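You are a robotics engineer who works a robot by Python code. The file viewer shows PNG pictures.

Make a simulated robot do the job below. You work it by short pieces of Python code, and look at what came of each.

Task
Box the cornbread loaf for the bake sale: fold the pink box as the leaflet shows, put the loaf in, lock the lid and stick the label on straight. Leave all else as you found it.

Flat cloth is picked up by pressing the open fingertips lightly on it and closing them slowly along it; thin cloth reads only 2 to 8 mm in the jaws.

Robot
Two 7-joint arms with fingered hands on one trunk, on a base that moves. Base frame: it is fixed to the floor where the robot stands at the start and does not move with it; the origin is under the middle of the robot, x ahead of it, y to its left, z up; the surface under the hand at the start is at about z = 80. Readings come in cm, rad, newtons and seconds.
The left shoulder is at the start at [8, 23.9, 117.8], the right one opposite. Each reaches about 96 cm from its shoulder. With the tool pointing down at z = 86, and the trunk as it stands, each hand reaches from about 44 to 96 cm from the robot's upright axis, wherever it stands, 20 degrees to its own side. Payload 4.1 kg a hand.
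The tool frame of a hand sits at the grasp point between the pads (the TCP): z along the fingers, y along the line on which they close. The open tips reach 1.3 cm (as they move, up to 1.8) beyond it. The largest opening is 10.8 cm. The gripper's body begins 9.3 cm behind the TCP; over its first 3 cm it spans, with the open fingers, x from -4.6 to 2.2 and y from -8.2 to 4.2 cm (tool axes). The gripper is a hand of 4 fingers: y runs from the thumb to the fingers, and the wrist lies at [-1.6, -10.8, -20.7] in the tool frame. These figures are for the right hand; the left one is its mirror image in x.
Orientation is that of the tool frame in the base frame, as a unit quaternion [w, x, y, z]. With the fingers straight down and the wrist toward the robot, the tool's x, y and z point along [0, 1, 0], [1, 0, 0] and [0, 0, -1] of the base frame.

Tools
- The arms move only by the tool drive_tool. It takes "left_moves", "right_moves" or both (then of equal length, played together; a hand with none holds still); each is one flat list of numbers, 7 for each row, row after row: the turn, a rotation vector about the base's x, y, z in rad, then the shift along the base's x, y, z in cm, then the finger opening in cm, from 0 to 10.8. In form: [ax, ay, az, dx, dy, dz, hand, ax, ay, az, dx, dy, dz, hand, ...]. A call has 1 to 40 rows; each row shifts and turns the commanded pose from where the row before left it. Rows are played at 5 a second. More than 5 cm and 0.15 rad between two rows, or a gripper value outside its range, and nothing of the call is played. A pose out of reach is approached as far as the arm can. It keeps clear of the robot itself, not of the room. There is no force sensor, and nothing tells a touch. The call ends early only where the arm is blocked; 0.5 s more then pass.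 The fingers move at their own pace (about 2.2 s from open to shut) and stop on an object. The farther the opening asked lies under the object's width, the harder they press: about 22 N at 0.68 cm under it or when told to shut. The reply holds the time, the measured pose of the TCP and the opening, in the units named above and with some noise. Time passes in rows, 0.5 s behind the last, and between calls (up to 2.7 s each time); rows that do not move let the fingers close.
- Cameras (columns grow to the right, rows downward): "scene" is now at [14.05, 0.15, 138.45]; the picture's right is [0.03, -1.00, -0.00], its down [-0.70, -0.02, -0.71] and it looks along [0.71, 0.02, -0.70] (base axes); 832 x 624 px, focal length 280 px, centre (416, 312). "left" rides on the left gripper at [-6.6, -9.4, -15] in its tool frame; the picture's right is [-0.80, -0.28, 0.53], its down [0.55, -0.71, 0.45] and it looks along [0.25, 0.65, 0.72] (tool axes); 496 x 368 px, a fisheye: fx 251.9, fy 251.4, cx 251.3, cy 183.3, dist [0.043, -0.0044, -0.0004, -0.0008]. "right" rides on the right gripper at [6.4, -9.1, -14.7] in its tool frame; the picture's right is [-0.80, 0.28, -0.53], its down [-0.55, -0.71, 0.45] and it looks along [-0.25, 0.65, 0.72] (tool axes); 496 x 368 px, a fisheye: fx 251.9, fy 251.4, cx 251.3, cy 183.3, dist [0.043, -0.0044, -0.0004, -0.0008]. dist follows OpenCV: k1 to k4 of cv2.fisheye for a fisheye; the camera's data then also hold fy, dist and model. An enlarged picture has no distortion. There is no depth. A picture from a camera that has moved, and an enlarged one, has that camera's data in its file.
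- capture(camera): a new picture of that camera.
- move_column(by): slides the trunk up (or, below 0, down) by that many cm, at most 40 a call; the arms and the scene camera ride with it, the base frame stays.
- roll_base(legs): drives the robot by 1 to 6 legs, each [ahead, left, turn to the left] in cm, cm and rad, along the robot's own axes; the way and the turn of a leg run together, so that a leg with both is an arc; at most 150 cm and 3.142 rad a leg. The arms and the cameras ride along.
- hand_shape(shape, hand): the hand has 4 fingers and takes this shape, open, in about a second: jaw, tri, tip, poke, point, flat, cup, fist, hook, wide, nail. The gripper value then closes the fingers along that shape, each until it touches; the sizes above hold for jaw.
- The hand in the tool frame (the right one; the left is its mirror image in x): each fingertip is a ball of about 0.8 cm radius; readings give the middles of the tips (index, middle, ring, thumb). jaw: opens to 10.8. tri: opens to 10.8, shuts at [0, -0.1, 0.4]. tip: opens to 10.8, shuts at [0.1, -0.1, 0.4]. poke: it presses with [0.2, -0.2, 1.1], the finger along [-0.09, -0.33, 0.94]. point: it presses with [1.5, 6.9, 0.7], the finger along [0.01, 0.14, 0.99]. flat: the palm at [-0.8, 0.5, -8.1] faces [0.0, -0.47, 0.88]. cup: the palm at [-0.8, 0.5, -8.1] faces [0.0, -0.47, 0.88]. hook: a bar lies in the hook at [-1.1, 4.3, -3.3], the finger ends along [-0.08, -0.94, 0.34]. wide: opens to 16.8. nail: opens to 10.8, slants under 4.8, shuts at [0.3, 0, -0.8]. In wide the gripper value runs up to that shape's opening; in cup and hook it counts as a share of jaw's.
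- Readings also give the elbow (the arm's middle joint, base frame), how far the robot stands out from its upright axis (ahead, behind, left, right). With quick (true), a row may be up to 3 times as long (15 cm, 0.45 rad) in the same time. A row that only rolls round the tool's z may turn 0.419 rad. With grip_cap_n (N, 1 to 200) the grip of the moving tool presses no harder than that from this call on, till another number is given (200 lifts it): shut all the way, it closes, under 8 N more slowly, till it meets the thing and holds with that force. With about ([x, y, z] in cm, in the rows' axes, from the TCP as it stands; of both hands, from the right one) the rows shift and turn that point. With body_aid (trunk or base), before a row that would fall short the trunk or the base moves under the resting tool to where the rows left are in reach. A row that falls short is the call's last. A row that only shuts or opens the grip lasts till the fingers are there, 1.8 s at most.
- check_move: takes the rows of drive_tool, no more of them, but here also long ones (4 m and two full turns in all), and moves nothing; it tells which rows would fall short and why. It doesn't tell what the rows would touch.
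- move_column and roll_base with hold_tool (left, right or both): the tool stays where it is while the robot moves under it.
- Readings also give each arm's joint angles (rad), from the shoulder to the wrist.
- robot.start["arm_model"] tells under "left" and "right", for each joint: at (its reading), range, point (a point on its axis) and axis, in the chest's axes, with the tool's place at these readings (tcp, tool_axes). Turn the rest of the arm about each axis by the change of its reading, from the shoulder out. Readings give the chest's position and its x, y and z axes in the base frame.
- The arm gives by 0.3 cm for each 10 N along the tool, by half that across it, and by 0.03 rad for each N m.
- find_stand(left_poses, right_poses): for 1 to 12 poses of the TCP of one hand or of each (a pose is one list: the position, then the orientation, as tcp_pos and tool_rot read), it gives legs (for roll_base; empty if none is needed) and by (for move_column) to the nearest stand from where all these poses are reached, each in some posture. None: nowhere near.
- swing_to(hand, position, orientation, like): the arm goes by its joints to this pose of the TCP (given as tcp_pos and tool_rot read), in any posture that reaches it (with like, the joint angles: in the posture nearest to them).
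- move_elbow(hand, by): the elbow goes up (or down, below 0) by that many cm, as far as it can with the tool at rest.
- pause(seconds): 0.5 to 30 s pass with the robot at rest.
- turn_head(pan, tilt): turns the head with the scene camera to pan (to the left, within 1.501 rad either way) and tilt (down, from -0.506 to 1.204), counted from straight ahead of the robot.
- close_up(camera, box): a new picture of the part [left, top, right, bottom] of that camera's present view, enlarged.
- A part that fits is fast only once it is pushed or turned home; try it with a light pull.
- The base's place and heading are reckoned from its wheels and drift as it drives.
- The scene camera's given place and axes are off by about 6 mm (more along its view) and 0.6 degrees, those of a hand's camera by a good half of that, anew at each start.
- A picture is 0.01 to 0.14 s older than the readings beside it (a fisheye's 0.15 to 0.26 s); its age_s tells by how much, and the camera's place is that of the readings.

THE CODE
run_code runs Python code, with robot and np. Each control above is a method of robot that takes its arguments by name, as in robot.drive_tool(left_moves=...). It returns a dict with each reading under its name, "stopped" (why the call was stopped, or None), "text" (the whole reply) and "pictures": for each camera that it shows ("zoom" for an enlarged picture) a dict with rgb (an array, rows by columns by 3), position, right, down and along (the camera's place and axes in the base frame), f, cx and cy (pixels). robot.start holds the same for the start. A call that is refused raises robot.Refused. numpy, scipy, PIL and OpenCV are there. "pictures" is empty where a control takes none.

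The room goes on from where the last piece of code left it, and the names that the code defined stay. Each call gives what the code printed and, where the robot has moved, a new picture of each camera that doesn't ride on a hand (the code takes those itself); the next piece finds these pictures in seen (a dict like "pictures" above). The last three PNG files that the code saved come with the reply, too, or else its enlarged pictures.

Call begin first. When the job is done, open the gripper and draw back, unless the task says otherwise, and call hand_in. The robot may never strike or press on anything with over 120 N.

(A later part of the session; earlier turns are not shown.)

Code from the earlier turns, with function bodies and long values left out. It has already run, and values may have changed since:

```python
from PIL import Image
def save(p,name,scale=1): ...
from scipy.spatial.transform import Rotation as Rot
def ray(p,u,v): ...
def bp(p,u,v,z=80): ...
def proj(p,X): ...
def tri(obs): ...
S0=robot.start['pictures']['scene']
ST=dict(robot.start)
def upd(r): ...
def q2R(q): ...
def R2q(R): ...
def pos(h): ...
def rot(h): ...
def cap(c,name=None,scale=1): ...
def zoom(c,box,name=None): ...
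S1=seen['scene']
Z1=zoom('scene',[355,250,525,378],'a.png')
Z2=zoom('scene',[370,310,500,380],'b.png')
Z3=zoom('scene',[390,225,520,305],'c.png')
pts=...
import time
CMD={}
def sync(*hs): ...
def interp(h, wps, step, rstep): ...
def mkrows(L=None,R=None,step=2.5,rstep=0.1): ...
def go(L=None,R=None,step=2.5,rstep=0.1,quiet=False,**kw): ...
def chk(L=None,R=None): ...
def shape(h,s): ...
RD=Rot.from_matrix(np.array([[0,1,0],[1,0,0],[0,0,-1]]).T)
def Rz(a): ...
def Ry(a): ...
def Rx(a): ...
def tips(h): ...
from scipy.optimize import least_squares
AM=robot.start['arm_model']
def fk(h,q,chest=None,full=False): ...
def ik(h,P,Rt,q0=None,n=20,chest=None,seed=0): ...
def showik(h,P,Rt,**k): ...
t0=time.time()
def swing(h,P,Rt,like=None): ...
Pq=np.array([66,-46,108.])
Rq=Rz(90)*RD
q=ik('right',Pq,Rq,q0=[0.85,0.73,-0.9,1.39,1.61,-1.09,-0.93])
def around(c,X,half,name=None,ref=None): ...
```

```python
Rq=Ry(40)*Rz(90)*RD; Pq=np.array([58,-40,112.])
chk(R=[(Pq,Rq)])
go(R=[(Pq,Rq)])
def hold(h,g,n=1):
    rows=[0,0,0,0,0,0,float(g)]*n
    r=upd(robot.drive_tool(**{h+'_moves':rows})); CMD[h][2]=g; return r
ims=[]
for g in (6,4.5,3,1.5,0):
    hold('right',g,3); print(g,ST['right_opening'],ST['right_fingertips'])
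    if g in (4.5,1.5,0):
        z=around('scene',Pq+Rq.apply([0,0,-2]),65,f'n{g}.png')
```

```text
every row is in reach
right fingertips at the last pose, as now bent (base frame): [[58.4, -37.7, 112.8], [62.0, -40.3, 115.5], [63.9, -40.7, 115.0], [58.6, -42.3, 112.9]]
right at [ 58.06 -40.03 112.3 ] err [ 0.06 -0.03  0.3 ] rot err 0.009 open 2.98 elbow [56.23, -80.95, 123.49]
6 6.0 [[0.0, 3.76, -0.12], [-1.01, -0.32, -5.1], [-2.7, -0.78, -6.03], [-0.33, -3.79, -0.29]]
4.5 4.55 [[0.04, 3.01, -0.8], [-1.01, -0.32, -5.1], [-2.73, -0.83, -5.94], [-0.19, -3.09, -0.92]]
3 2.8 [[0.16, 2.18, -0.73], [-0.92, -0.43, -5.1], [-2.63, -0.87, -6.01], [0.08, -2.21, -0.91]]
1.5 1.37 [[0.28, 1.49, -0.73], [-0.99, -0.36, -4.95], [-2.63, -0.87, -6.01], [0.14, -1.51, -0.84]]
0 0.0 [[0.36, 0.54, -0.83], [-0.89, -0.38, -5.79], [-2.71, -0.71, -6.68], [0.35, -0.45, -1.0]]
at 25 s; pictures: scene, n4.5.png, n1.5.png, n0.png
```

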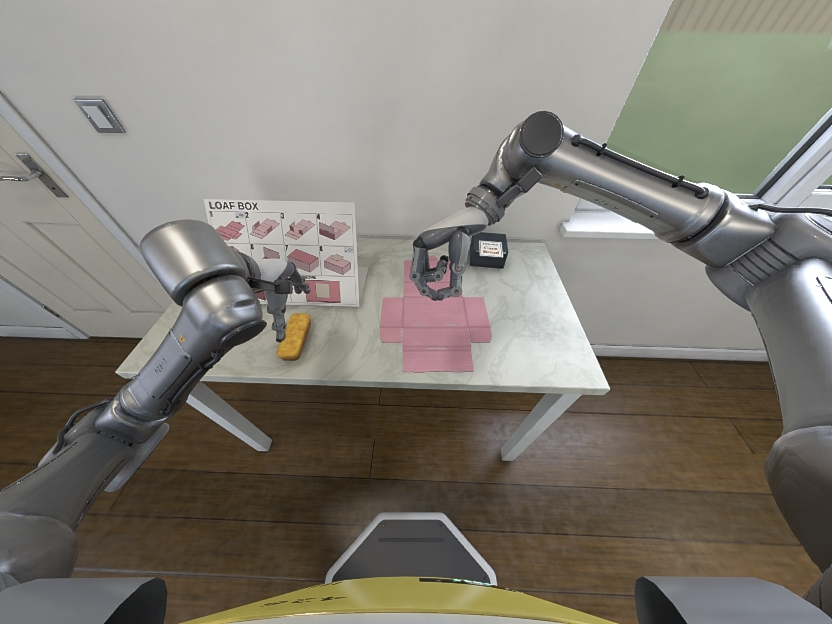

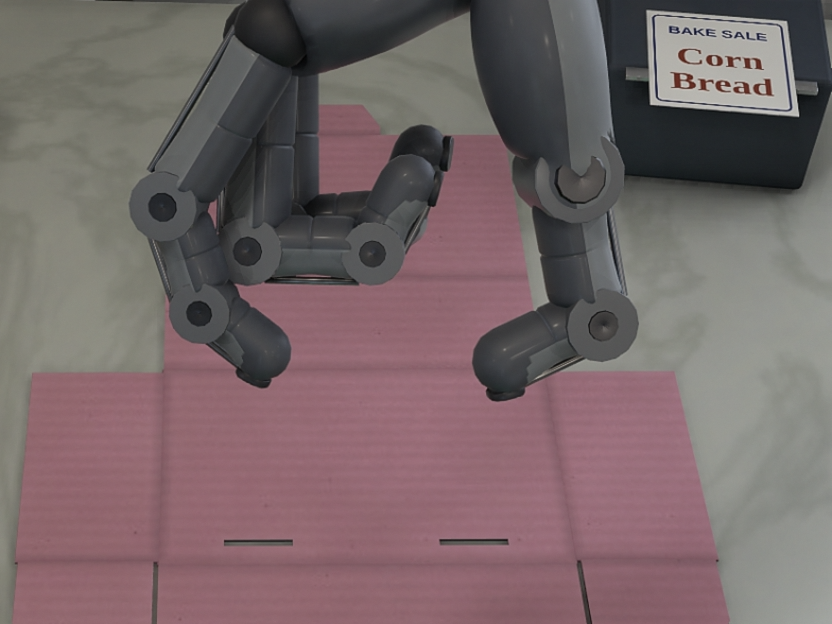

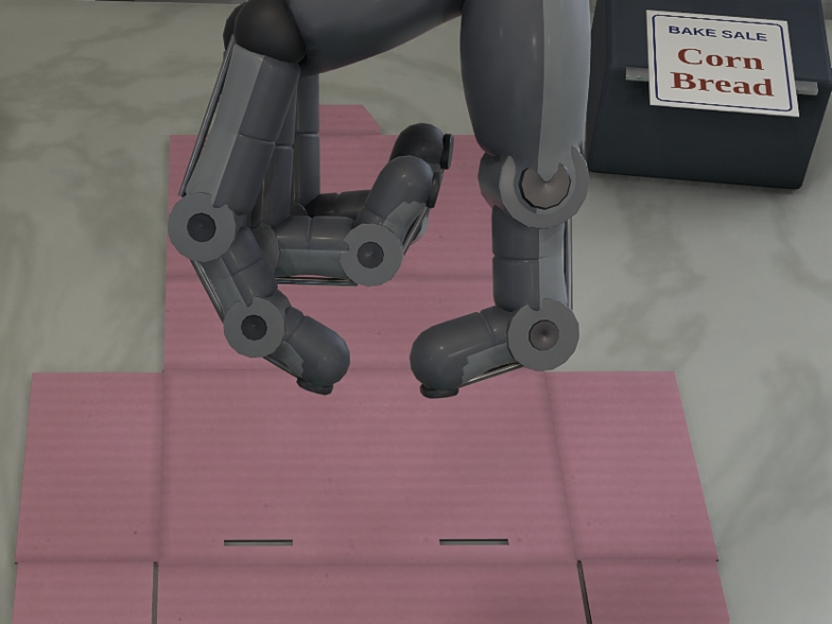

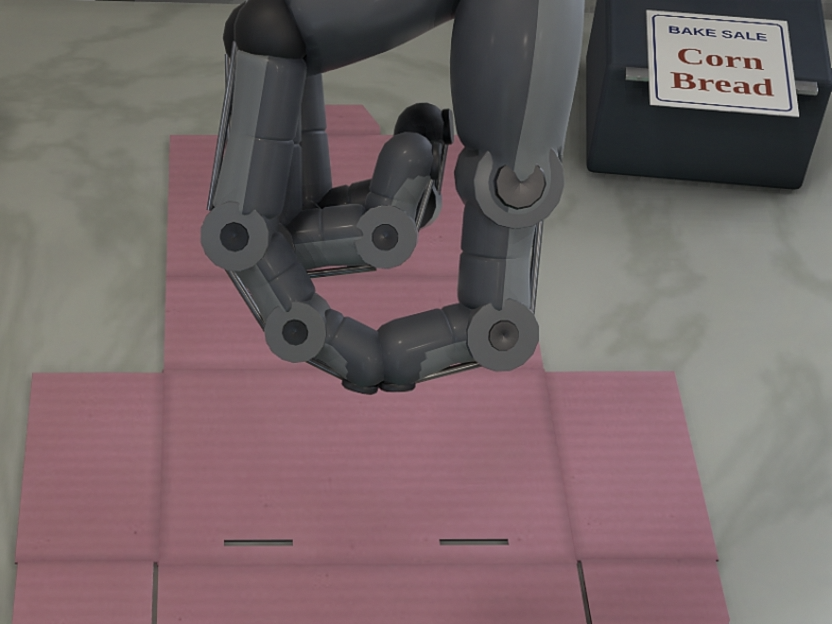

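```python
BC=np.array([83.66,-39.28,80.]); BA=np.degrees(0.0906)
def B(x,y,z=0): return BC+Rz(BA).apply([x,y,z])
def toB(P): return Rz(-BA).apply(np.array(P)-BC)
def BR(R): return Rz(BA)*R
Rq=BR(Rz(90)*RD)
hold('right',2.0,2)
go(R=[(B(-8,-15,20),Rq),(B(-3,-22,8),Rq),(B(-3,-22,3),Rq)])
def nudge(h,d,g=None):
    g=CMD[h][2] if g is None else g
    r=upd(robot.drive_tool(**{h+'_moves':[0,0,0,*map(float,d),float(g)]})); CMD[h][0]=CMD[h][0]+np.array(d); CMD[h][2]=g; return r
def touch(h,d,n,idx=(0,3),thr=0.15):
    d=np.array(d,float); u=d/np.linalg.norm(d)
    e0=(pos(h)-CMD[h][0])@u; t0=np.array(ST[h+'_fingertips'])
    for i in range(n):
        nudge(h,d); e=(pos(h)-CMD[h][0])@u-e0
        dt=rot(h).apply(np.array(ST[h+'_fingertips'])-t0)@u
        print('cmd',toB(CMD[h][0]),'lag %.2f'%-e,'tips give',-dt[list(idx)],'tips',[toB(t) for t in tips(h)[list(idx)]])
        if -e+max(-dt[list(idx)])>thr: return True
    return False
touch('right',[0,0,-0.25],20,thr=0.25)
```

```text
right at [ 82.58 -61.44  83.03] err [-0.08  0.02  0.03] rot err 0.006 open 1.95 elbow [52.96, -81.36, 112.8]
cmd [ -3.   -22.     2.75] lag 0.08 tips give [-0. -0.] tips [array([ -3.18, -20.3 ,   3.6 ]), array([ -3.14, -23.95,   3.79])]
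cmd [ -3.  -22.    2.5] lag 0.20 tips give [-0. -0.] tips [array([ -3.08, -20.27,   3.47]), array([ -3.04, -23.92,   3.66])]
cmd [ -3.   -22.     2.25] lag 0.15 tips give [-0. -0.] tips [array([ -3.21, -20.29,   3.17]), array([ -3.17, -23.94,   3.36])]
cmd [ -3. -22.   2.] lag 0.15 tips give [-0. -0.] tips [array([ -3.2 , -20.2 ,   2.92]), array([ -3.16, -23.85,   3.11])]
cmd [ -3.   -22.     1.75] lag -0.04 tips give [-0. -0.] tips [array([ -3.14, -20.29,   2.48]), array([ -3.1 , -23.94,   2.67])]
cmd [ -3.  -22.    1.5] lag 0.13 tips give [-0. -0.] tips [array([ -3.11, -20.43,   2.4 ]), array([ -3.07, -24.08,   2.59])]
cmd [ -3.   -22.     1.25] lag 0.01 tips give [-0. -0.] tips [array([ -3.16, -20.33,   2.03]), array([ -3.12, -23.98,   2.22])]
cmd [ -3. -22.   1.] lag 0.09 tips give [-0. -0.] tips [array([ -3.17, -20.3 ,   1.86]), array([ -3.13, -23.95,   2.05])]
cmd [ -3.   -22.     0.75] lag 0.08 tips give [-0. -0.] tips [array([ -3.11, -20.3 ,   1.6 ]), array([ -3.07, -23.95,   1.79])]
cmd [ -3.  -22.    0.5] lag 0.06 tips give [-0. -0.] tips [array([ -3.09, -20.21,   1.33]), array([ -3.05, -23.86,   1.52])]
cmd [ -3.   -22.     0.25] lag -0.08 tips give [-0. -0.] tips [array([ -3.19, -20.22,   0.94]), array([ -3.15, -23.86,   1.13])]
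cmd [ -3. -22.   0.] lag 0.15 tips give [-0. -0.] tips [array([ -3.2 , -20.14,   0.92]), array([ -3.15, -23.79,   1.11])]
cmd [ -3.   -22.    -0.25] lag 0.32 tips give [-0.03 -0.  ] tips [array([ -3.15, -20.27,   0.81]), array([ -3.09, -23.84,   1.03])]
at 37 s; pictures: scene
```

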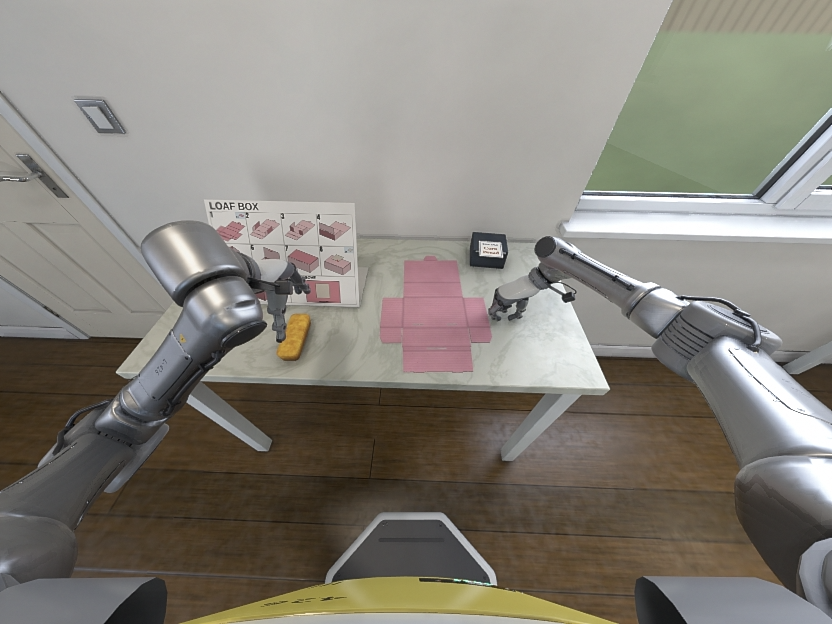

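```python
touch('right',[0,0,-0.2],1,thr=0.25)
z=around('scene',pos('right')+[0,2,2],40,'a.png')
for t in tips('right'): print(proj(z,t))
p=cap('right','b.png',1.6)
for t in tips('right'): print(proj(p,t)*1.6)
z2=around('right',tips('right')[0],90,'c.png',ref=p)
for t in tips('right'): print(proj(z2,t))
nudge('right',[0,0,0.5]); print(toB(pos('right')),toB(CMD['right'][0]))
```

```text
cmd [ -3.   -22.    -0.45] lag 0.15 tips give [-0. -0.] tips [array([ -3.15, -20.26,   0.76]), array([ -3.09, -23.83,   0.98])]
[422.68 358.24]
[523.21 221.67]
[529.76 160.11]
[545.93 350.91]
[413.94 335.89]
[493.43 352.51]
[538.54 375.22]
[394.84 401.05]
[246.69 241.2 ]
[375.95 269.45]
[454.77 309.76]
[216.07 348.28]
[ -3.07 -22.05   0.19] [ -3.   -22.     0.05]
at 38 s; pictures: scene, a.png, b.png, c.png
```

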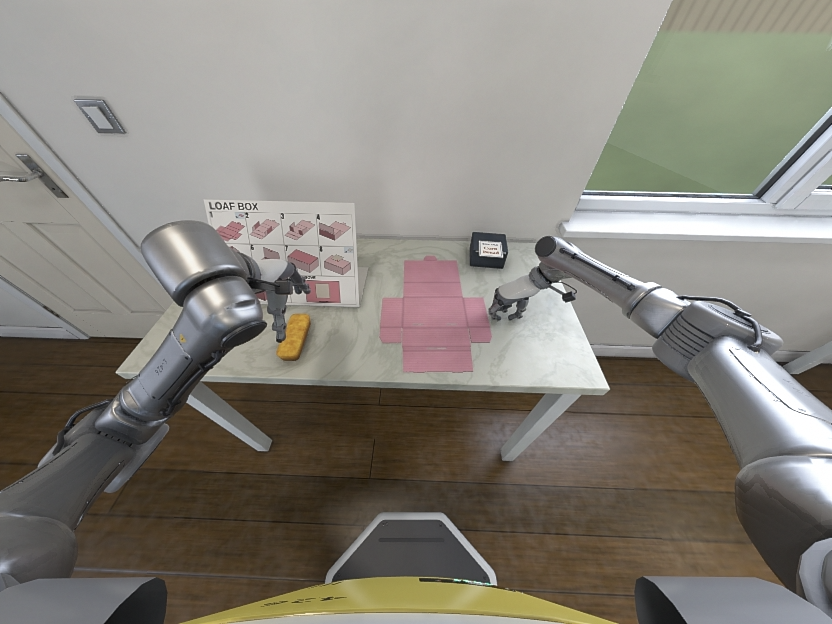

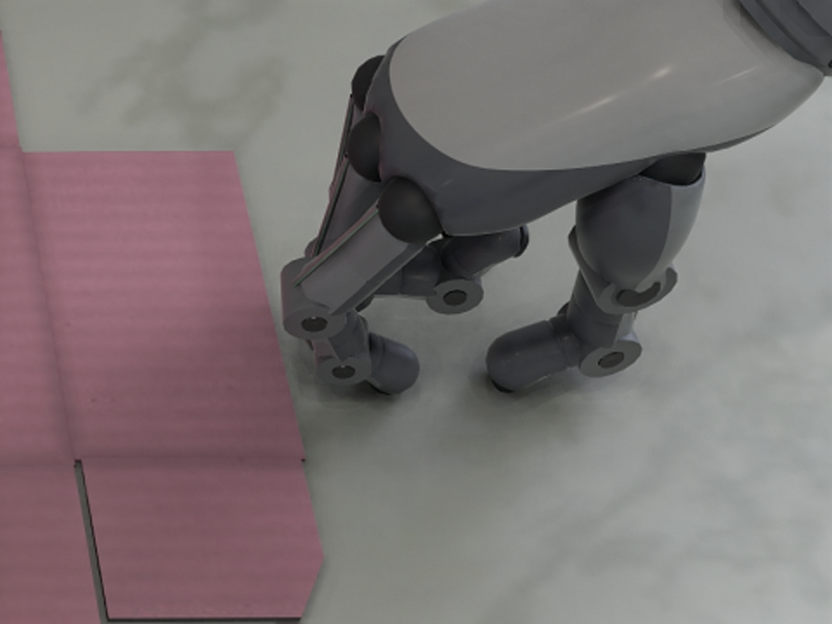

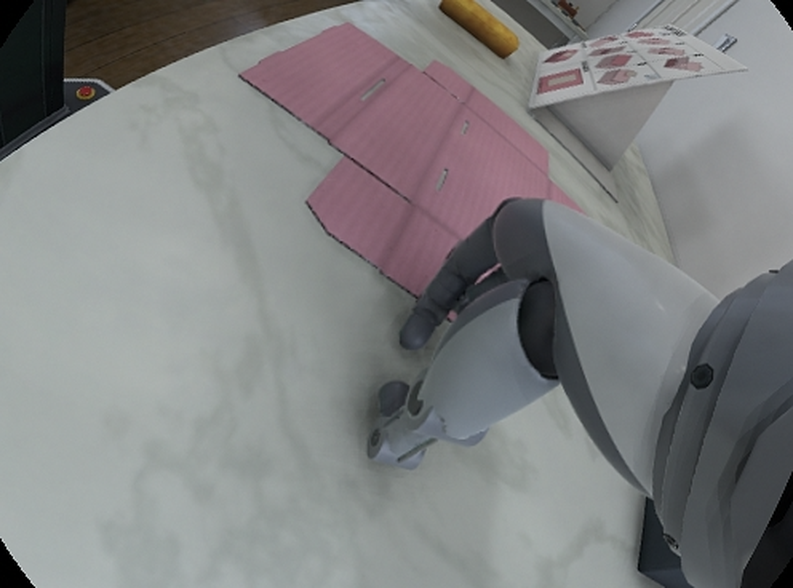

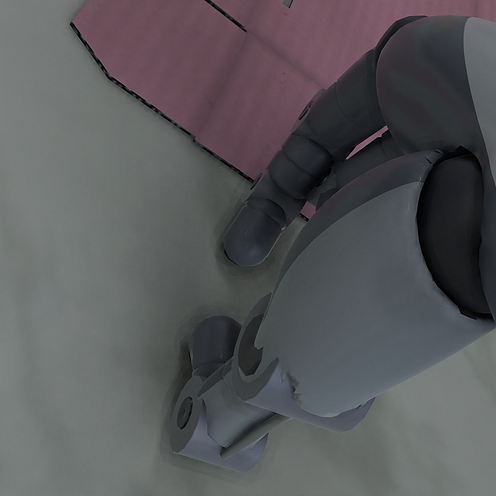

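```python
VIEWS=[]
def grab(c,targets,half):
    ref=cap(c); H,W=ref['rgb'].shape[:2]; out=[]
    for X in targets:
        u,v=proj(ref,X)
        if 20<u<W-20 and 20<v<H-20:
            l=min(max(0,u-half),W-2*half); t=min(max(0,v-half),H-2*half)
            z=zoom(c,[l,t,l+2*half,t+2*half]); z['cam']=c; z['ref']=ref; out.append(z)
    return ref,out
TG=[B(-15,0),B(-2,12),B(-2,-12),B(20,0)]
go(R=[(B(-3,-22,12),None)])
refs=[]
for P,Rq in [(B(4,-14,16),Rz(90)*RD),(B(0,-16,16),Rz(45)*RD),(B(-4,-18,16),Rz(0)*RD),(B(-10,-14,22),Rx(15)*Rz(-20)*RD),(B(6,-6,24),Rz(70)*RD),(B(4,-16,14),Rx(20)*Rz(110)*RD)]:
    if not go(R=[(P,BR(Rq))],step=4,rstep=0.14): break
    robot.pause(seconds=0.5)
    ref,o=grab('right',TG,80); VIEWS+=o; refs.append(ref)
def mosaic(ps,name,cols=3,w=400):
    ims=[Image.fromarray(p['rgb'] if isinstance(p,dict) else p) for p in ps]; h=max(int(i.height*w/i.width) for i in ims)
    M=Image.new('RGB',(cols*w,h*((len(ims)+cols-1)//cols)))
    for k,i in enumerate(ims): M.paste(i.resize((w,int(i.height*w/i.width)),Image.LANCZOS),((k%cols)*w,(k//cols)*h))
    M.save(name)
mosaic(refs,'a.png'); print(len(VIEWS))
```

```text
right at [ 82.72 -61.57  91.99] err [ 0.06 -0.11 -0.01] rot err 0.008 open 2.06 elbow [52.93, -84.25, 117.02]
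right at [ 88.68 -52.61  96.15] err [-0.23  0.25  0.15] rot err 0.009 open 2.06 elbow [58.8, -74.3, 119.16]
right at [ 85.27 -55.28  96.16] err [ 0.16 -0.07  0.16] rot err 0.010 open 2.06 elbow [52.4, -85.88, 118.9]
right at [ 81.24 -57.63  96.32] err [-0.06 -0.06  0.32] rot err 0.009 open 2.06 elbow [49.46, -87.32, 115.32]
right at [ 74.98 -54.18 102.09] err [ 0.01 -0.05  0.09] rot err 0.007 open 2.06 elbow [49.12, -88.11, 115.61]
right at [ 90.42 -44.71 104.24] err [0.24 0.   0.24] rot err 0.008 open 2.06 elbow [59.49, -73.14, 121.69]
t: 52.9
left_tcp_pos: [61.36, -12.28, 103.22]
left_tool_rot: [-0.001, 0.679, 0.734, 0.0]
left_opening: 10.77
left_shape: jaw
left_fingertips: [[-0.93, 6.13, 0.41], [1.06, 6.25, 0.35], [2.84, 6.16, 0.0], [0.71, -6.06, 0.18]]
left_joint angles: [0.483, 0.668, -0.401, 2.52, 0.52, -2.016, 0.948]
left_elbow: [35.97, 7.91, 99.82]
right_tcp_pos: [89.7, -53.15, 95.95]
right_tool_rot: [0.021, -0.155, 0.977, 0.143]
right_opening: 2.06
right_shape: nail
right_fingertips: [[0.24, 1.79, -0.72], [-1.05, -0.45, -5.19], [-2.71, -0.83, -5.98], [0.15, -1.9, -0.92]]
right_joint angles: [1.258, 0.44, -0.356, 0.387, 1.607, -1.71, -1.731]
right_elbow: [60.36, -65.82, 119.25]
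right hand out of reach, approached as far as the arm can: row 6 (row 6: the arm is stretched; short by 2.2 cm and 0.122 rad)
right joints allow a turn about the tool's z of: [0.0, 0.0]
trunk travel left (down, up): [-75.9, 18.1]
robot x, y, heading: [11.88, -39.05, 0.08]
stands out: [84.5, 28.9, 53.1, 41.0]
chest position: [12.59, -39.28, 125.27]
chest axes: [[0.9969, 0.079, -0.0042], [-0.079, 0.9969, 0.0], [0.0042, 0.0003, 1.0]]
head pan, tilt: [0.002, 0.848]
18
at 53 s; pictures: scene, a.png
```

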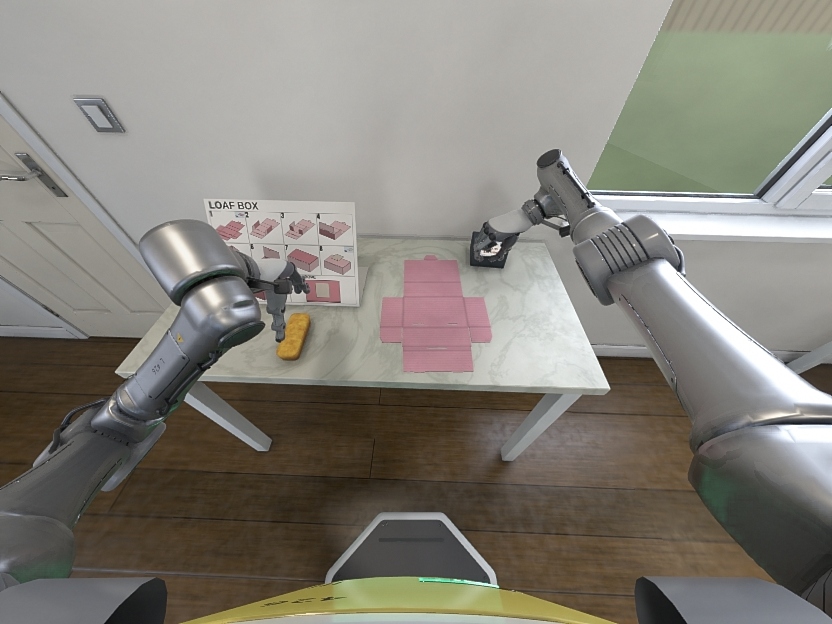

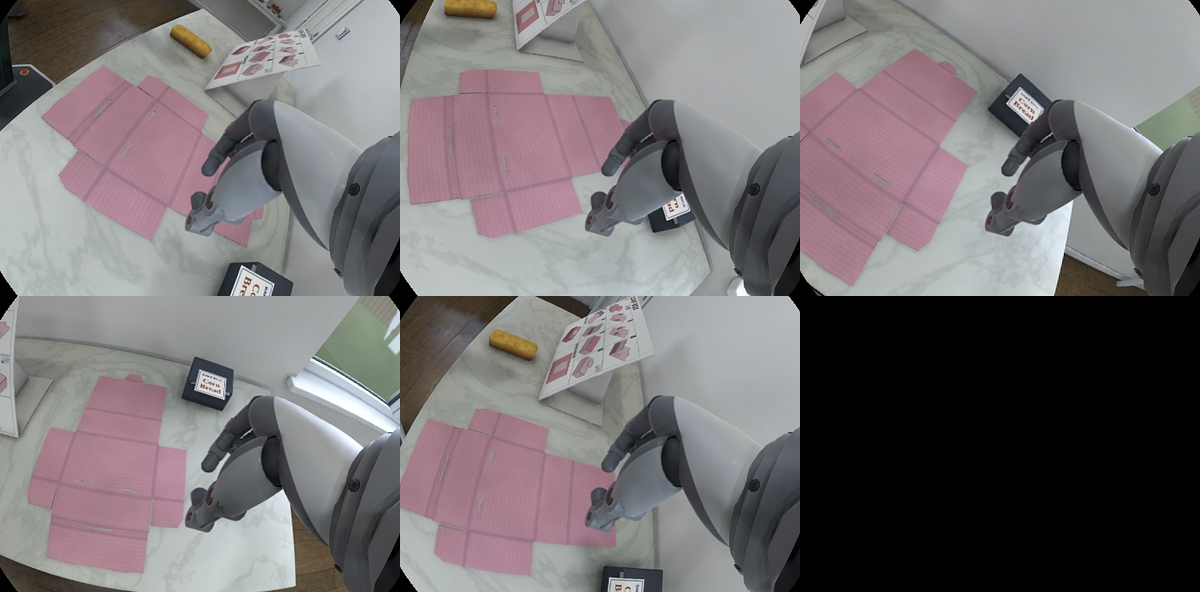

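```python
_go=go
def go(L=None,R=None,check=True,**kw):
    if check:
        rows,_=mkrows(L,R,step=6,rstep=0.2)
        n=len(next(iter(rows.values())))
        if n<=40:
            t=robot.check_move(**{h+'_moves':[x for row in rows[h] for x in row] for h in rows})['text']
            if 'short' in t: print('NOT MOVED:',t); return False
    return _go(L,R,**kw)
RREFS=refs
go(R=[(B(-4,-18,20),BR(Rz(80)*RD)),(B(-10,-30,20),BR(Rz(45)*RD))],step=4,rstep=0.14)
Pq=B(-14,16,24); Rq=BR(Rz(-45)*RD)
q=ik('left',Pq,Rq,q0=[1.02,0.63,-1.37,1.55,0.92,-0.68,0.43]); print(q,fk('left',q[0],full=True)[2])
swing('left',Pq,Rq,q[0])
```

```text
right at [ 76.06 -70.22  99.91] err [-0.36 -0.16 -0.09] rot err 0.009 open 2.06 elbow [40.23, -91.31, 107.86]
[array([ 1.15,  1.07, -1.17,  2.26,  1.02, -1.04,  0.77])] [[ 17.66 -22.21 125.42]
 [ 19.09 -15.1  126.66]
 [ 25.94  -5.92 125.82]
 [ 44.45  13.6  123.52]
 [ 49.95   4.08 122.76]
 [ 61.   -16.44 124.7 ]
 [ 63.54 -18.56 120.3 ]]
left [ 68.33 -24.67 104.09] [1.138, 1.068, -1.136, 2.276, 1.023, -1.063, 0.764] [44.51, 13.7, 122.69]
at 58 s; pictures: scene
```

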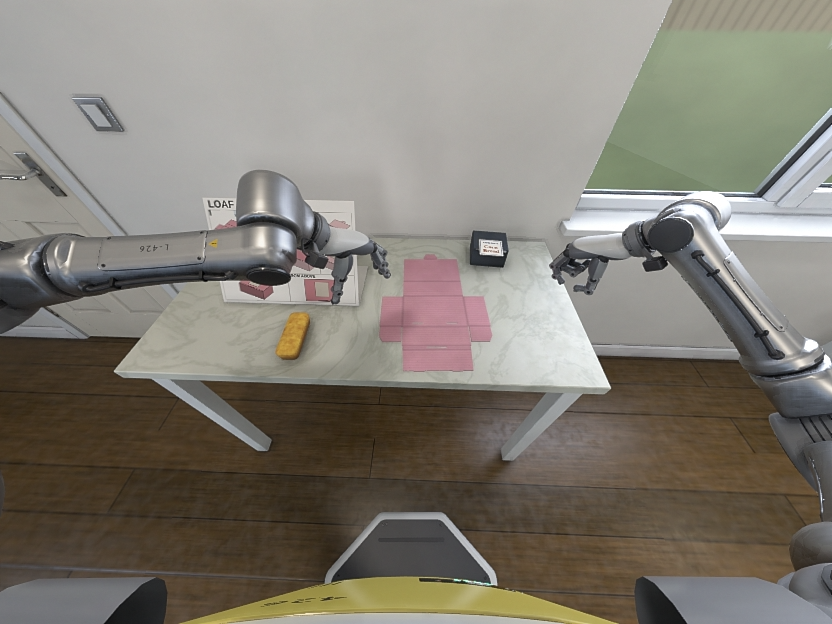

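```python
X,e=tri([(S0,477.6,186.4),(S1,355,203)]); print(X,toB(X),e)
X,e=tri([(S0,330.8,186.7),(S1,205,200)]); print(X,toB(X),e)
print(toB(bp(S1,359,307)), toB(bp(S1,368,268)))
SV=[zoom('scene',b) for b in ([355,250,525,378],[370,310,500,380],[375,245,495,335])]
for z in SV: z['cam']='scene'; z['ref']=seen['scene']
VIEWS+=SV
shape('left','nail'); hold('left',2.0,2)
refs=[]
for P,Rq in [(B(-6,12,18),Rz(-45)*RD),(B(-4,14,16),Rz(0)*RD),(B(-10,10,22),Rx(-15)*Rz(20)*RD),(B(-3,2,16),Rz(-80)*RD),(B(2,2,24),Rz(-50)*RD)]:
    if not go(L=[(P,BR(Rq))],step=4,rstep=0.14): break
    robot.pause(seconds=0.5)
    ref,o=grab('left',TG,80); VIEWS+=o; refs.append(ref)
mosaic(refs,'a.png'); print(len(VIEWS)); LREFS=refs
```

```text
[ 98.16 -15.42 107.15] [16.6  22.45 27.15] [0.15, 0.15]
[ 96.38  27.15 107.27] [18.67 65.01 27.27] [0.1, 0.1]
[ 2.31 23.8   0.  ] [21.42 22.9   0.  ]
left nail 10.38 [[-0.07, 5.75, 0.5], [1.04, -0.41, -4.55], [2.79, -0.74, -5.57], [0.71, -6.06, 0.18]]
left at [ 76.28 -27.79  97.85] err [-0.32  0.08 -0.15] rot err 0.006 open 1.85 elbow [48.37, 8.36, 119.16]
left at [ 78.45 -25.82  95.83] err [ 0.04 -0.12 -0.17] rot err 0.002 open 1.85 elbow [49.92, 4.19, 114.29]
left at [ 72.57 -30.21 101.94] err [-0.23  0.02 -0.06] rot err 0.003 open 1.85 elbow [50.3, 2.61, 112.55]
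left at [ 80.4  -37.55  95.9 ] err [-0.09  0.01 -0.1 ] rot err 0.006 open 1.85 elbow [54.55, -2.48, 118.94]
left at [ 85.56 -37.14 103.79] err [ 0.09 -0.03 -0.21] rot err 0.008 open 1.85 elbow [55.44, -2.82, 123.15]
39
at 73 s; pictures: scene, a.png
```

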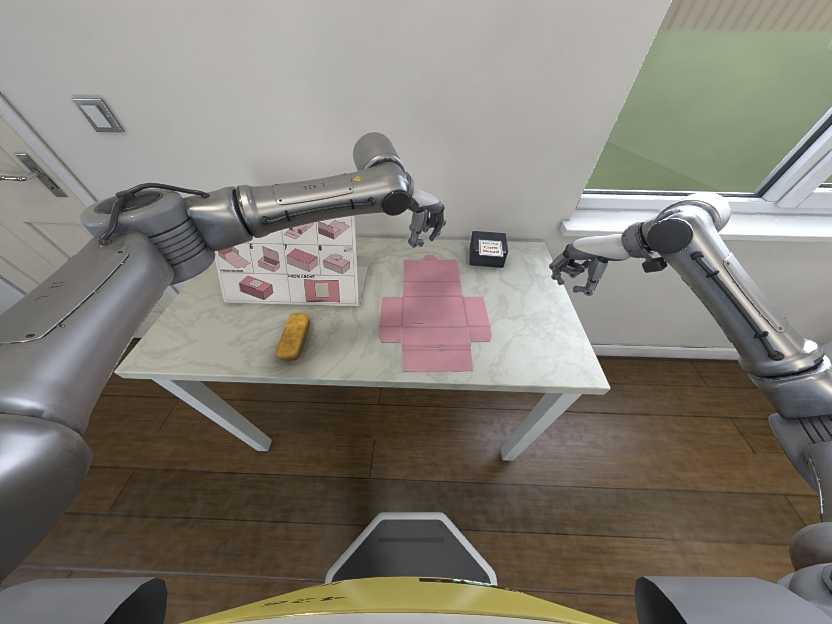

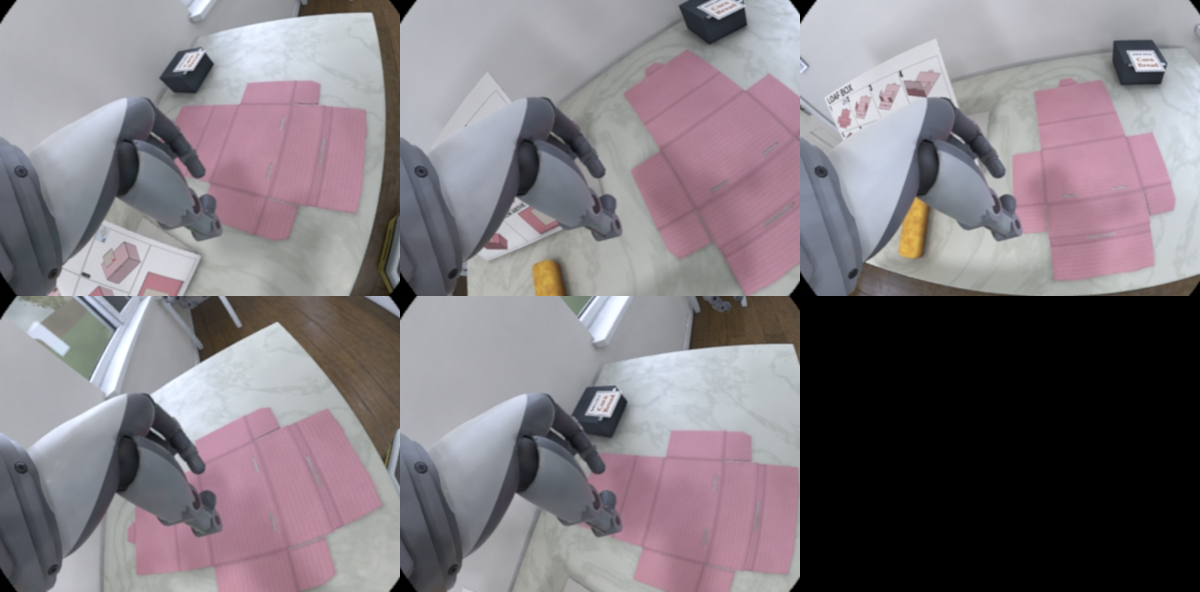

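```python
from scipy.ndimage import map_coordinates, gaussian_filter
CAL={c:np.zeros(6) for c in ('scene','left','right')}
def axes(p): return np.array([p['right'],p['down'],p['along']],float).T
def corr(p,c=None,ref=None,cal=None):
    c=c or p['cam']; ref=ref or p.get('ref',p); x=(cal or CAL)[c]; A=axes(ref)
    W=Rot.from_rotvec(A@x[3:]).as_matrix(); q=dict(p)
    q['position']=np.array(p['position'])+A@x[:3]
    for k in ('right','down','along'): q[k]=W@np.array(p[k])
    return q
def projN(p,X):
    C=(np.atleast_2d(X)-p['position'])@axes(p)
    if p.get('dist') is not None and len(p['dist'])==4:
        r=np.hypot(C[:,0],C[:,1]); th=np.arctan2(r,C[:,2]); k=p['dist']
        s=th*(1+k[0]*th**2+k[1]*th**4+k[2]*th**6+k[3]*th**8)/np.maximum(r,1e-9)
        return np.c_[p['cx']+p['f']*C[:,0]*s,p['cy']+p.get('fy',p['f'])*C[:,1]*s]
    z=np.where(C[:,2]>0.1,C[:,2],np.nan)
    return np.c_[p['cx']+p['f']*C[:,0]/z,p['cy']+p['f']*C[:,1]/z]
def bpN(p,uv,z):
    d=np.c_[(uv[:,0]-p['cx'])/p['f'],(uv[:,1]-p['cy'])/p['f'],np.ones(len(uv))]@axes(p).T
    return p['position']+d*((z-p['position'][2])/d[:,2])[:,None]
D0=np.array([21.0,9.3,9.75,11.7,16.5,6.15,9.72,25.4])
def edges(D):
    xin,yin,yfr,xear,ys,xsb,yl,xl=D; E=[]
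    for s in (1,-1):
        E+=[(0,-xin,-1,0,s*2.8),(0,-xin,-1,s*7.2,s*8.8),(1,s*yin,s,-20.3,-15.5),(0,-xear,-1,s*10.8,s*14.8),(1,s*ys,s,-5.5,5.5),(0,xsb,1,s*10.6,s*15.8),(1,s*yl,s,7.2,24.6),(0,xl,1,s*3.5,s*9)]
    return E
def detect(p,pose,D,zt,rng=1.0):
    im=p['rgb'].astype(float); pk=gaussian_filter((im[...,0]-im[...,1]),1.0); lum=gaussian_filter(im.mean(2),1.0); H,W=pk.shape; out=[]
    Rb=Rot.from_euler('z',pose[2]); ts=np.linspace(-rng,rng,81)
    for ei,(ax,val,sg,a,b) in enumerate(edges(D)):
        for t in np.linspace(a,b,max(2,int(abs(b-a)/0.8))):
            L=np.zeros((81,3)); L[:,ax]=val+sg*ts; L[:,1-ax]=t
            uv=projN(p,Rb.apply(L)+[pose[0],pose[1],zt])
            if not np.isfinite(uv).all() or uv.min()<2 or uv[:,0].max()>W-3 or uv[:,1].max()>H-3: continue
            pr=map_coordinates(pk,uv.T[::-1],order=1); lu=map_coordinates(lum,uv.T[::-1],order=1)
            hi,lo=pr[:6].mean(),pr[-6:].mean()
            if hi<25 or lo>8 or lu[-6:].mean()<0.8*lu[:6].mean(): continue
            g=-(np.gradient(pr)); k=np.argmax(g)
            if k<6 or k>74: continue
            hi=np.median(pr[max(0,k-14):max(1,k-6)]); m=(hi+lo)/2; idx=np.where((pr[:-1]>=m)&(pr[1:]<m))[0]
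            if len(idx)!=1: continue
            k=idx[0]; f=(pr[k]-m)/(pr[k]-pr[k+1]); out.append((ei,*(uv[k]+f*(uv[k+1]-uv[k]))))
    return np.array(out).reshape(-1,3)
def resid(p,ob,pose,D,zt):
    X=Rot.from_euler('z',-pose[2]).apply(bpN(p,ob[:,1:],zt)-[pose[0],pose[1],0]); E=edges(D)
    return np.array([(X[i,E[int(e)][0]]-E[int(e)][1])*E[int(e)][2] for i,e in enumerate(ob[:,0])])
x=np.r_[83.66,-39.28,0.0906,80.05,D0,np.zeros(18)]
def unpack(x): return x[:3],x[3],x[4:12],{c:x[12+6*i:18+6*i] for i,c in enumerate(('scene','left','right'))}
for it,rng in enumerate((1.6,1.0,0.7)):
    pose,zt,D,cal=unpack(x); OB=[detect(corr(p,cal=cal),pose,D,zt,rng) for p in VIEWS]
    def f(x):
        pose,zt,D,cal=unpack(x); r=[resid(corr(p,cal=cal),o,pose,D,zt)/0.08/np.sqrt(max(1,len(o)/8)) for p,o in zip(VIEWS,OB) if len(o)]
        pri=np.r_[cal['scene']/[.5,.5,.8,.008,.008,.008],cal['left']/[.3,.3,.4,.005,.005,.005],cal['right']/[.3,.3,.4,.005,.005,.005],(zt-80.05)/0.15]
        return np.r_[np.concatenate(r),pri]
    s=least_squares(f,x,loss='soft_l1',x_scale='jac'); x=s.x
    pose,zt,D,cal=unpack(x); print(pose[:2],np.degrees(pose[2]),zt,D)
for c in cal:
    r=np.concatenate([resid(corr(p,cal=cal),o,pose,D,zt) for p,o in zip(VIEWS,OB) if len(o) and p['cam']==c]); print(c,cal[c][:3],np.degrees(cal[c][3:]),len(r),r.mean(),np.median(abs(r)),r.std())
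```

```text
[ 78.36 -40.9 ] 5.083547267646434 80.32855338480876 [15.04  9.2   9.75  5.95 16.16 11.51  9.56 30.39]
[113.26 -37.75] 5.20003857229758 80.27915106371047 [ 50.01   9.2    9.74  40.96  16.06 -23.53   9.56  -4.68]
[112.8  -37.84] 5.105960653994715 80.39641518951913 [ 49.56   9.56   9.74  40.52  16.06 -23.07   9.56  -4.22]
scene [ 0.49 -0.27  1.94] [ 0.01  0.57 -0.2 ] 112 0.00314478205984189 0.008696855515117896 0.011001701388205361
left [ 0.14 -0.09  0.16] [ 0.19 -0.49  0.36] 306 0.003505528765582339 0.04402971977388148 0.062415483075306304
right [-0.02 -0.15 -1.23] [ 0.12  0.01 -0.39] 318 -0.003801402870825754 0.019315260375663 0.04308087914105993
at 73 s; pictures: none, as the robot has not moved
```

```python
x=np.r_[83.66,-39.28,0.0906,80.05,D0,np.zeros(18)]
for it,rng in enumerate((1.8,1.4,1.0,0.7)):
    pose,zt,D,cal=unpack(x); OB=[detect(corr(p,cal=cal),pose,D,zt,rng) for p in VIEWS]
    def f(x):
        pose,zt,D,cal=unpack(x); r=[resid(corr(p,cal=cal),o,pose,D,zt)/0.1/np.sqrt(max(1,len(o)/6)) for p,o in zip(VIEWS,OB) if len(o)]
        pri=np.r_[cal['scene']/[.5,.5,.8,.008,.008,.008],cal['left']/[.3,.3,.4,.005,.005,.005],cal['right']/[.3,.3,.4,.005,.005,.005],(zt-80.05)/0.1,(D[5]-6.15)/0.01]
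        return np.r_[np.concatenate(r),pri]
    s=least_squares(f,x,x_scale='jac'); x=s.x
    pose,zt,D,cal=unpack(x); print(pose[:2],np.degrees(pose[2]),zt,D)
for c in cal:
    r=np.concatenate([resid(corr(p,cal=cal),o,pose,D,zt) for p,o in zip(VIEWS,OB) if len(o) and p['cam']==c]); print(c,cal[c][:3],np.degrees(cal[c][3:]),len(r),r.mean(),np.median(abs(r)),r.std())
J=s.jac; print(np.sqrt(np.diag(np.linalg.inv(J.T@J))))
```

```text
[ 83.7 -40.4] 5.147446684561706 80.18188636991424 [    20.35      9.18 -58277.38     11.33     16.12      6.15      9.55
     25.01]
[ 83.72 -40.44] 5.203965612020922 80.17294887687734 [     20.34       9.18 -474197.03      11.29      16.13       6.15
       9.56      25.01]
[ 83.72 -40.44] 5.209264596963944 80.17769120717844 [      20.34        9.18 -1897211.93       11.29       16.14        6.15
        9.56       25.02]
[ 83.73 -40.44] 5.2121157623361025 80.18369334286142 [      20.35        9.18 -7588953.66       11.31       16.14        6.15
        9.57       25.02]
scene [ 0.69 -0.28  1.88] [-0.08  0.43 -0.29] 274 0.010150769286015993 0.013299584731251812 0.02652312922706384
left [0.17 0.01 0.3 ] [ 0.14 -0.46  0.28] 655 0.0009847493292521343 0.03829870024494042 0.06125441383955069
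right [-0.04 -0.08 -1.04] [ 0.12 -0.07 -0.47] 680 -0.005137793220038107 0.02947622592949095 0.05015913695715821
Traceback (most recent call last):
  File "code19", line 13, in <module>
    J=s.jac; print(np.sqrt(np.diag(np.linalg.inv(J.T@J))))
                                   ~~~~~~~~~~~~~^^^^^^^
numpy.linalg.LinAlgError: Singular matrix
at 73 s; pictures: none, as the robot has not moved
```

```python
CAL={c:np.array(cal[c]) for c in cal}; D[2]=9.55; DD=D.copy(); ZT=zt
_cap,_zoom=cap,zoom
def cap(c,name=None,scale=1):
    p=_cap(c,name,scale); q=corr(p,c,p); q['cam']=c; q['raw']=p; return q
def zoom(c,box,name=None,ref=None):
    raw=ref['raw'] if ref else _cap(c); p=_zoom(c,box,name); q=corr(p,c,raw); q['cam']=c; return q
def around(c,X,half,name=None,ref=None):
    p=ref or cap(c); u,v=proj(p,X); H,W=p['rgb'].shape[:2]
    hw=half; hh=half*H/W if c=='scene' else half
    l=min(max(0,u-hw),W-2*hw); t=min(max(0,v-hh),H-2*hh)
    return zoom(c,[l,t,l+2*hw,t+2*hh],name,ref=p)
Z1c=corr(Z1,'scene',S1); Z2c=corr(Z2,'scene',S1); Z3c=corr(Z3,'scene',S1); S1c=corr(S1,'scene',S1); S0c=corr(S0,'scene',S0)
P={k:bp(Z1c,*v,z=ZT) for k,v in pts.items()}
c=(P['flFL']+P['flFR']+P['flBL']+P['flBR'])/4
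d=P['lidL']+P['lidR']-P['inL']-P['inR']; a=np.arctan2(d[1],d[0]); print(c,np.degrees(a))
BC=np.array([c[0],c[1],80.0]); BA=np.degrees(a)
for k in P: print(k,toB(P[k])[:2],end='; ')
print('\ntable edge',toB(bp(Z2c,0,541,80)),toB(bp(Z2c,831,572,80)))
zc=corr(z,'scene',S1) if False else None
print('loaf',[toB(bp(S1c,*uv,z=84)) for uv in ((279,350),(297,351),(292,314),(310,315))])
```

```text
[ 83.85 -40.49  80.18] 5.131992904926161
flFL [-6.12  9.64]; flFR [-6.12 -9.55]; flBL [6.09 9.51]; flBR [ 6.14 -9.59]; sLb [ 5.93 16.19]; sLf [-6.02 16.15]; sRb [  6.04 -16.12]; sRf [ -5.99 -16.08]; earL [-11.45  15.06]; earLi [-11.48   9.86]; earR [-11.38 -14.97]; earRi [-11.42  -9.77]; frL [-12.85   9.6 ]; frR [-12.8   -9.47]; rimL [-14.05   9.35]; rimR [-14.08  -9.34]; inL [-20.56   9.11]; inR [-20.48  -8.98]; tabL [-20.76   4.99]; tabR [-20.7   -4.92]; slotL0 [-4.91  6.58]; slotL1 [-4.92  3.44]; slotR0 [-4.87 -3.35]; slotR1 [-4.88 -6.56]; rs0 [-13.35   2.71]; rs1 [-13.31  -2.66]; bkL [13.    9.58]; bkR [13.08 -9.53]; lidL [24.77  9.57]; lidR [24.78 -9.44]; tg0 [24.78  2.69]; tg1 [24.78 -2.55]; tg2 [27.54  1.71]; tg3 [27.54 -1.72]; 
table edge [-22.87  17.41   0.  ] [-24.39 -15.18   0.  ]
loaf [array([-16.18,  40.87,   4.  ]), array([-16.51,  36.2 ,   4.  ]), array([-4.02, 40.96,  4.  ]), array([-4.41, 35.76,  4.  ])]
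at 73 s; pictures: none, as the robot has not moved
```

```python
qR=ST['right_joint angles']
for P,Rq in [(B(-24.5,-13,1),Rx(30)*Rz(90)*RD),(B(-24.5,-6,7),Rx(10)*Rz(90)*RD)]:
    print(P); showik('right',P,BR(Rq),q0=[0.85,0.73,-0.9,1.39,1.61,-1.09,-0.93])
showik('left',B(-17.5,4,1),BR(Rz(-60)*RD),q0=ST['left_joint angles'])
go(L=[(B(0,4,12),BR(Rz(-60)*RD))])
shape('left','jaw'); hold('left',5.0,3); print(ST['left_fingertips'])
go(L=[(B(2,2,2.2),None)])
touch('left',[0,0,-0.2],8,idx=(0,1,3),thr=0.25)
```

```text
[ 60.61 -55.63  81.  ]
   [ 0.18  0.79 -0.34  1.81  1.9  -1.2  -1.29] margin 0.70 elbow [ 32.48 -87.98  98.38]
[ 59.98 -48.66  87.  ]
   [ 0.53  0.98 -0.82  2.17  1.49 -0.93 -0.62] margin 0.35 elbow [ 42.07 -90.06 107.37]
   [ 0.76  0.56 -1.23  1.9   0.63 -0.96  0.44] margin 0.61 elbow [ 44.39   1.46 102.42]
left at [ 83.2  -36.45  91.8 ] err [-0.29  0.06 -0.2 ] rot err 0.005 open 1.85 elbow [54.0, -2.12, 116.45]
left jaw 10.32 [[-0.79, 5.88, 0.3], [1.02, 5.4, 0.34], [2.9, 5.2, 0.2], [0.69, -5.84, 0.32]]
[[-0.89, 3.21, 0.38], [0.89, 3.22, 0.43], [2.8, 3.3, -0.05], [0.35, -3.33, 0.28]]
left at [ 85.38 -38.27  81.98] err [-0.28  0.05 -0.22] rot err 0.007 open 5.05 elbow [54.07, -7.99, 112.09]
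cmd [2. 2. 2.] lag 0.05 tips give [-0. -0. -0.] tips [array([ 2.8 , -1.08,  1.44]), array([ 4.34, -0.19,  1.39]), array([0.57, 5.18, 1.56])]
cmd [2.  2.  1.8] lag 0.07 tips give [-0. -0. -0.] tips [array([ 2.75, -1.08,  1.26]), array([ 4.3 , -0.19,  1.21]), array([0.52, 5.19, 1.38])]
cmd [2.  2.  1.6] lag 0.17 tips give [-0. -0. -0.] tips [array([ 2.83, -1.12,  1.16]), array([ 4.37, -0.22,  1.11]), array([0.59, 5.15, 1.28])]
cmd [2.  2.  1.4] lag 0.38 tips give [-0. -0. -0.] tips [array([ 2.77, -1.23,  1.18]), array([ 4.32, -0.35,  1.13]), array([0.55, 5.04, 1.28])]
at 81 s; pictures: scene
```

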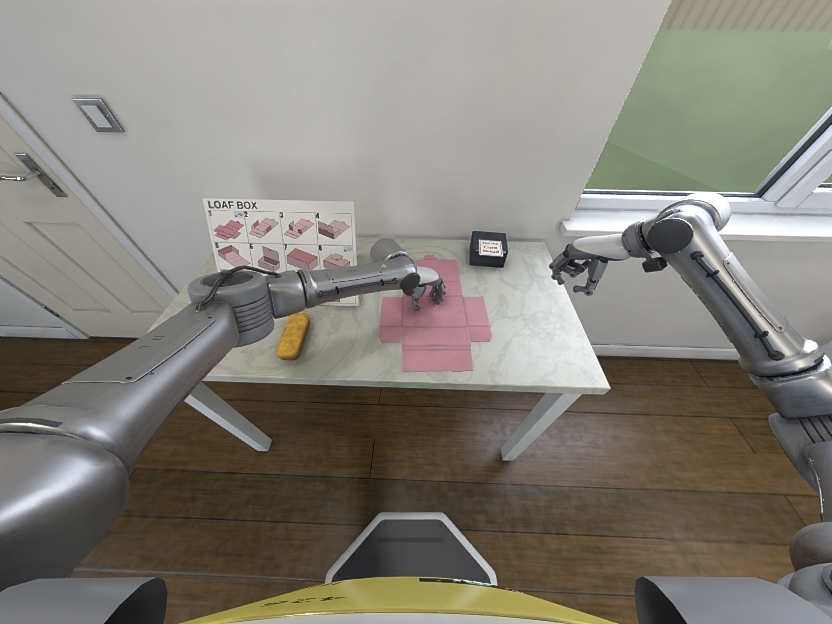

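```python
def locate(p,pose0,rng=1.5,its=3):
    pose=np.array(pose0,float)
    for it in range(its):
        ob=detect(p,pose,DD,ZT,rng if it==0 else 0.8)
        s=least_squares(lambda x:resid(p,ob,x,DD,ZT),pose,loss='soft_l1',f_scale=0.05); pose=s.x
    print('pose',pose[:2],np.degrees(pose[2]),'n',len(ob),'res',np.median(abs(s.fun))); return pose
nudge('left',[0,0,0.05])
go(L=[(CMD['left'][0]+Rz(BA).apply([-6,0,0]),None)],step=1.0)
z=around('scene',B(-6,0),100,'a.png')
pz=locate(z,[*B(-6,0)[:2],np.radians(BA)])
```

```text
left at [ 79.65 -38.68  81.39] err [-0.04  0.18 -0.06] rot err 0.007 open 5.11 elbow [51.82, -4.13, 110.16]
pose [ 77.54 -41.16] 7.248194224480334 n 11 res 0.010520261324002078
at 83 s; pictures: scene, a.png
```

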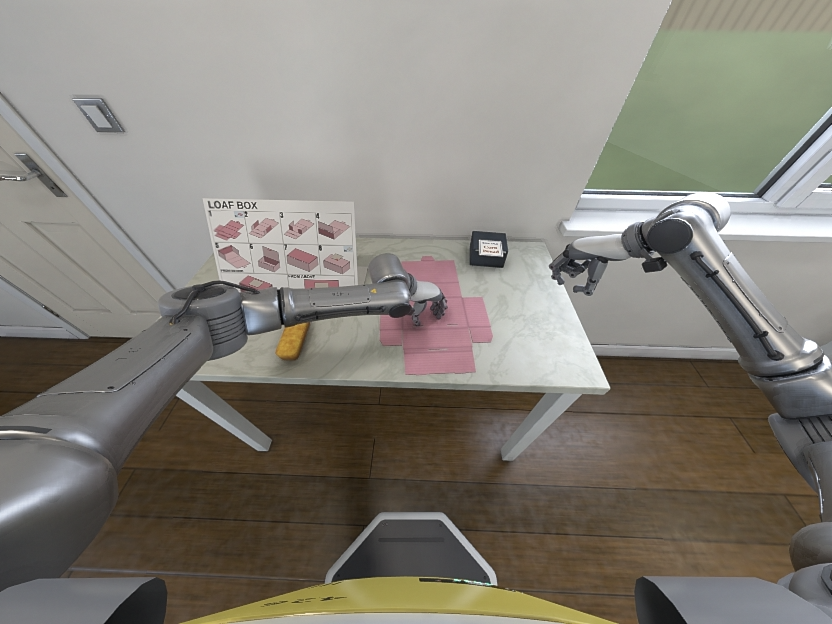

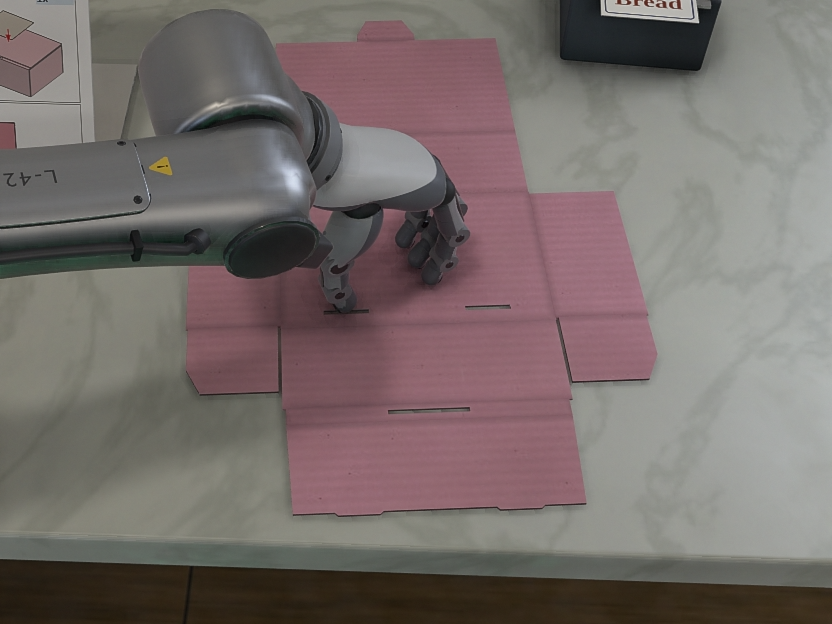

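```python
def setB(pz):
    global BC,BA
    BC=np.array([pz[0],pz[1],80.0]); BA=np.degrees(pz[2])
pz=locate(z,[83.2,-40.6,np.radians(6.7)]); setB(pz)
go(L=[(CMD['left'][0]+[0,0,3],None)])
go(L=[(B(2,0,4),BR(Rz(-70)*RD),10.5)]); hold('left',10.5,2); print(ST['left_fingertips'])
go(L=[(B(2,0,2.0),None)])
touch('left',[0,0,-0.2],8,idx=(0,1,3),thr=0.3)
z=around('scene',B(0,0,3),60,'a.png')
```

```text
pose [ 83.05 -40.43] 7.202614345186515 n 94 res 0.02049434769285341
left at [ 79.32 -38.71  84.38] err [-0.37  0.15 -0.07] rot err 0.005 open 5.12 elbow [52.51, -2.97, 111.55]
left at [ 84.98 -40.15  83.93] err [-0.05  0.03 -0.07] rot err 0.006 open 9.37 elbow [54.88, -8.82, 113.41]
[[-0.87, 6.01, 0.38], [1.0, 5.97, 0.48], [2.84, 6.03, 0.18], [0.73, -6.03, 0.23]]
left at [ 84.87 -40.15  81.94] err [-0.16  0.03 -0.06] rot err 0.008 open 10.37 elbow [54.58, -9.83, 112.46]
cmd [2.  0.  1.8] lag 0.10 tips give [-0. -0. -0.] tips [array([ 3.04, -5.99,  1.44]), array([ 4.78, -5.3 ,  1.34]), array([0.36, 5.86, 1.63])]
cmd [2.  0.  1.6] lag 0.02 tips give [-0. -0. -0.] tips [array([ 3.26, -5.76,  1.16]), array([ 5.  , -5.08,  1.06]), array([0.58, 6.08, 1.35])]
cmd [2.  0.  1.4] lag 0.15 tips give [-0. -0. -0.] tips [array([ 3.23, -5.8 ,  1.09]), array([ 4.97, -5.11,  0.99]), array([0.54, 6.04, 1.28])]
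cmd [2.  0.  1.2] lag 0.34 tips give [-0. -0. -0.] tips [array([ 3.18, -5.85,  1.11]), array([ 4.92, -5.17,  1.02]), array([0.52, 6.  , 1.24])]
at 89 s; pictures: scene, a.png
```

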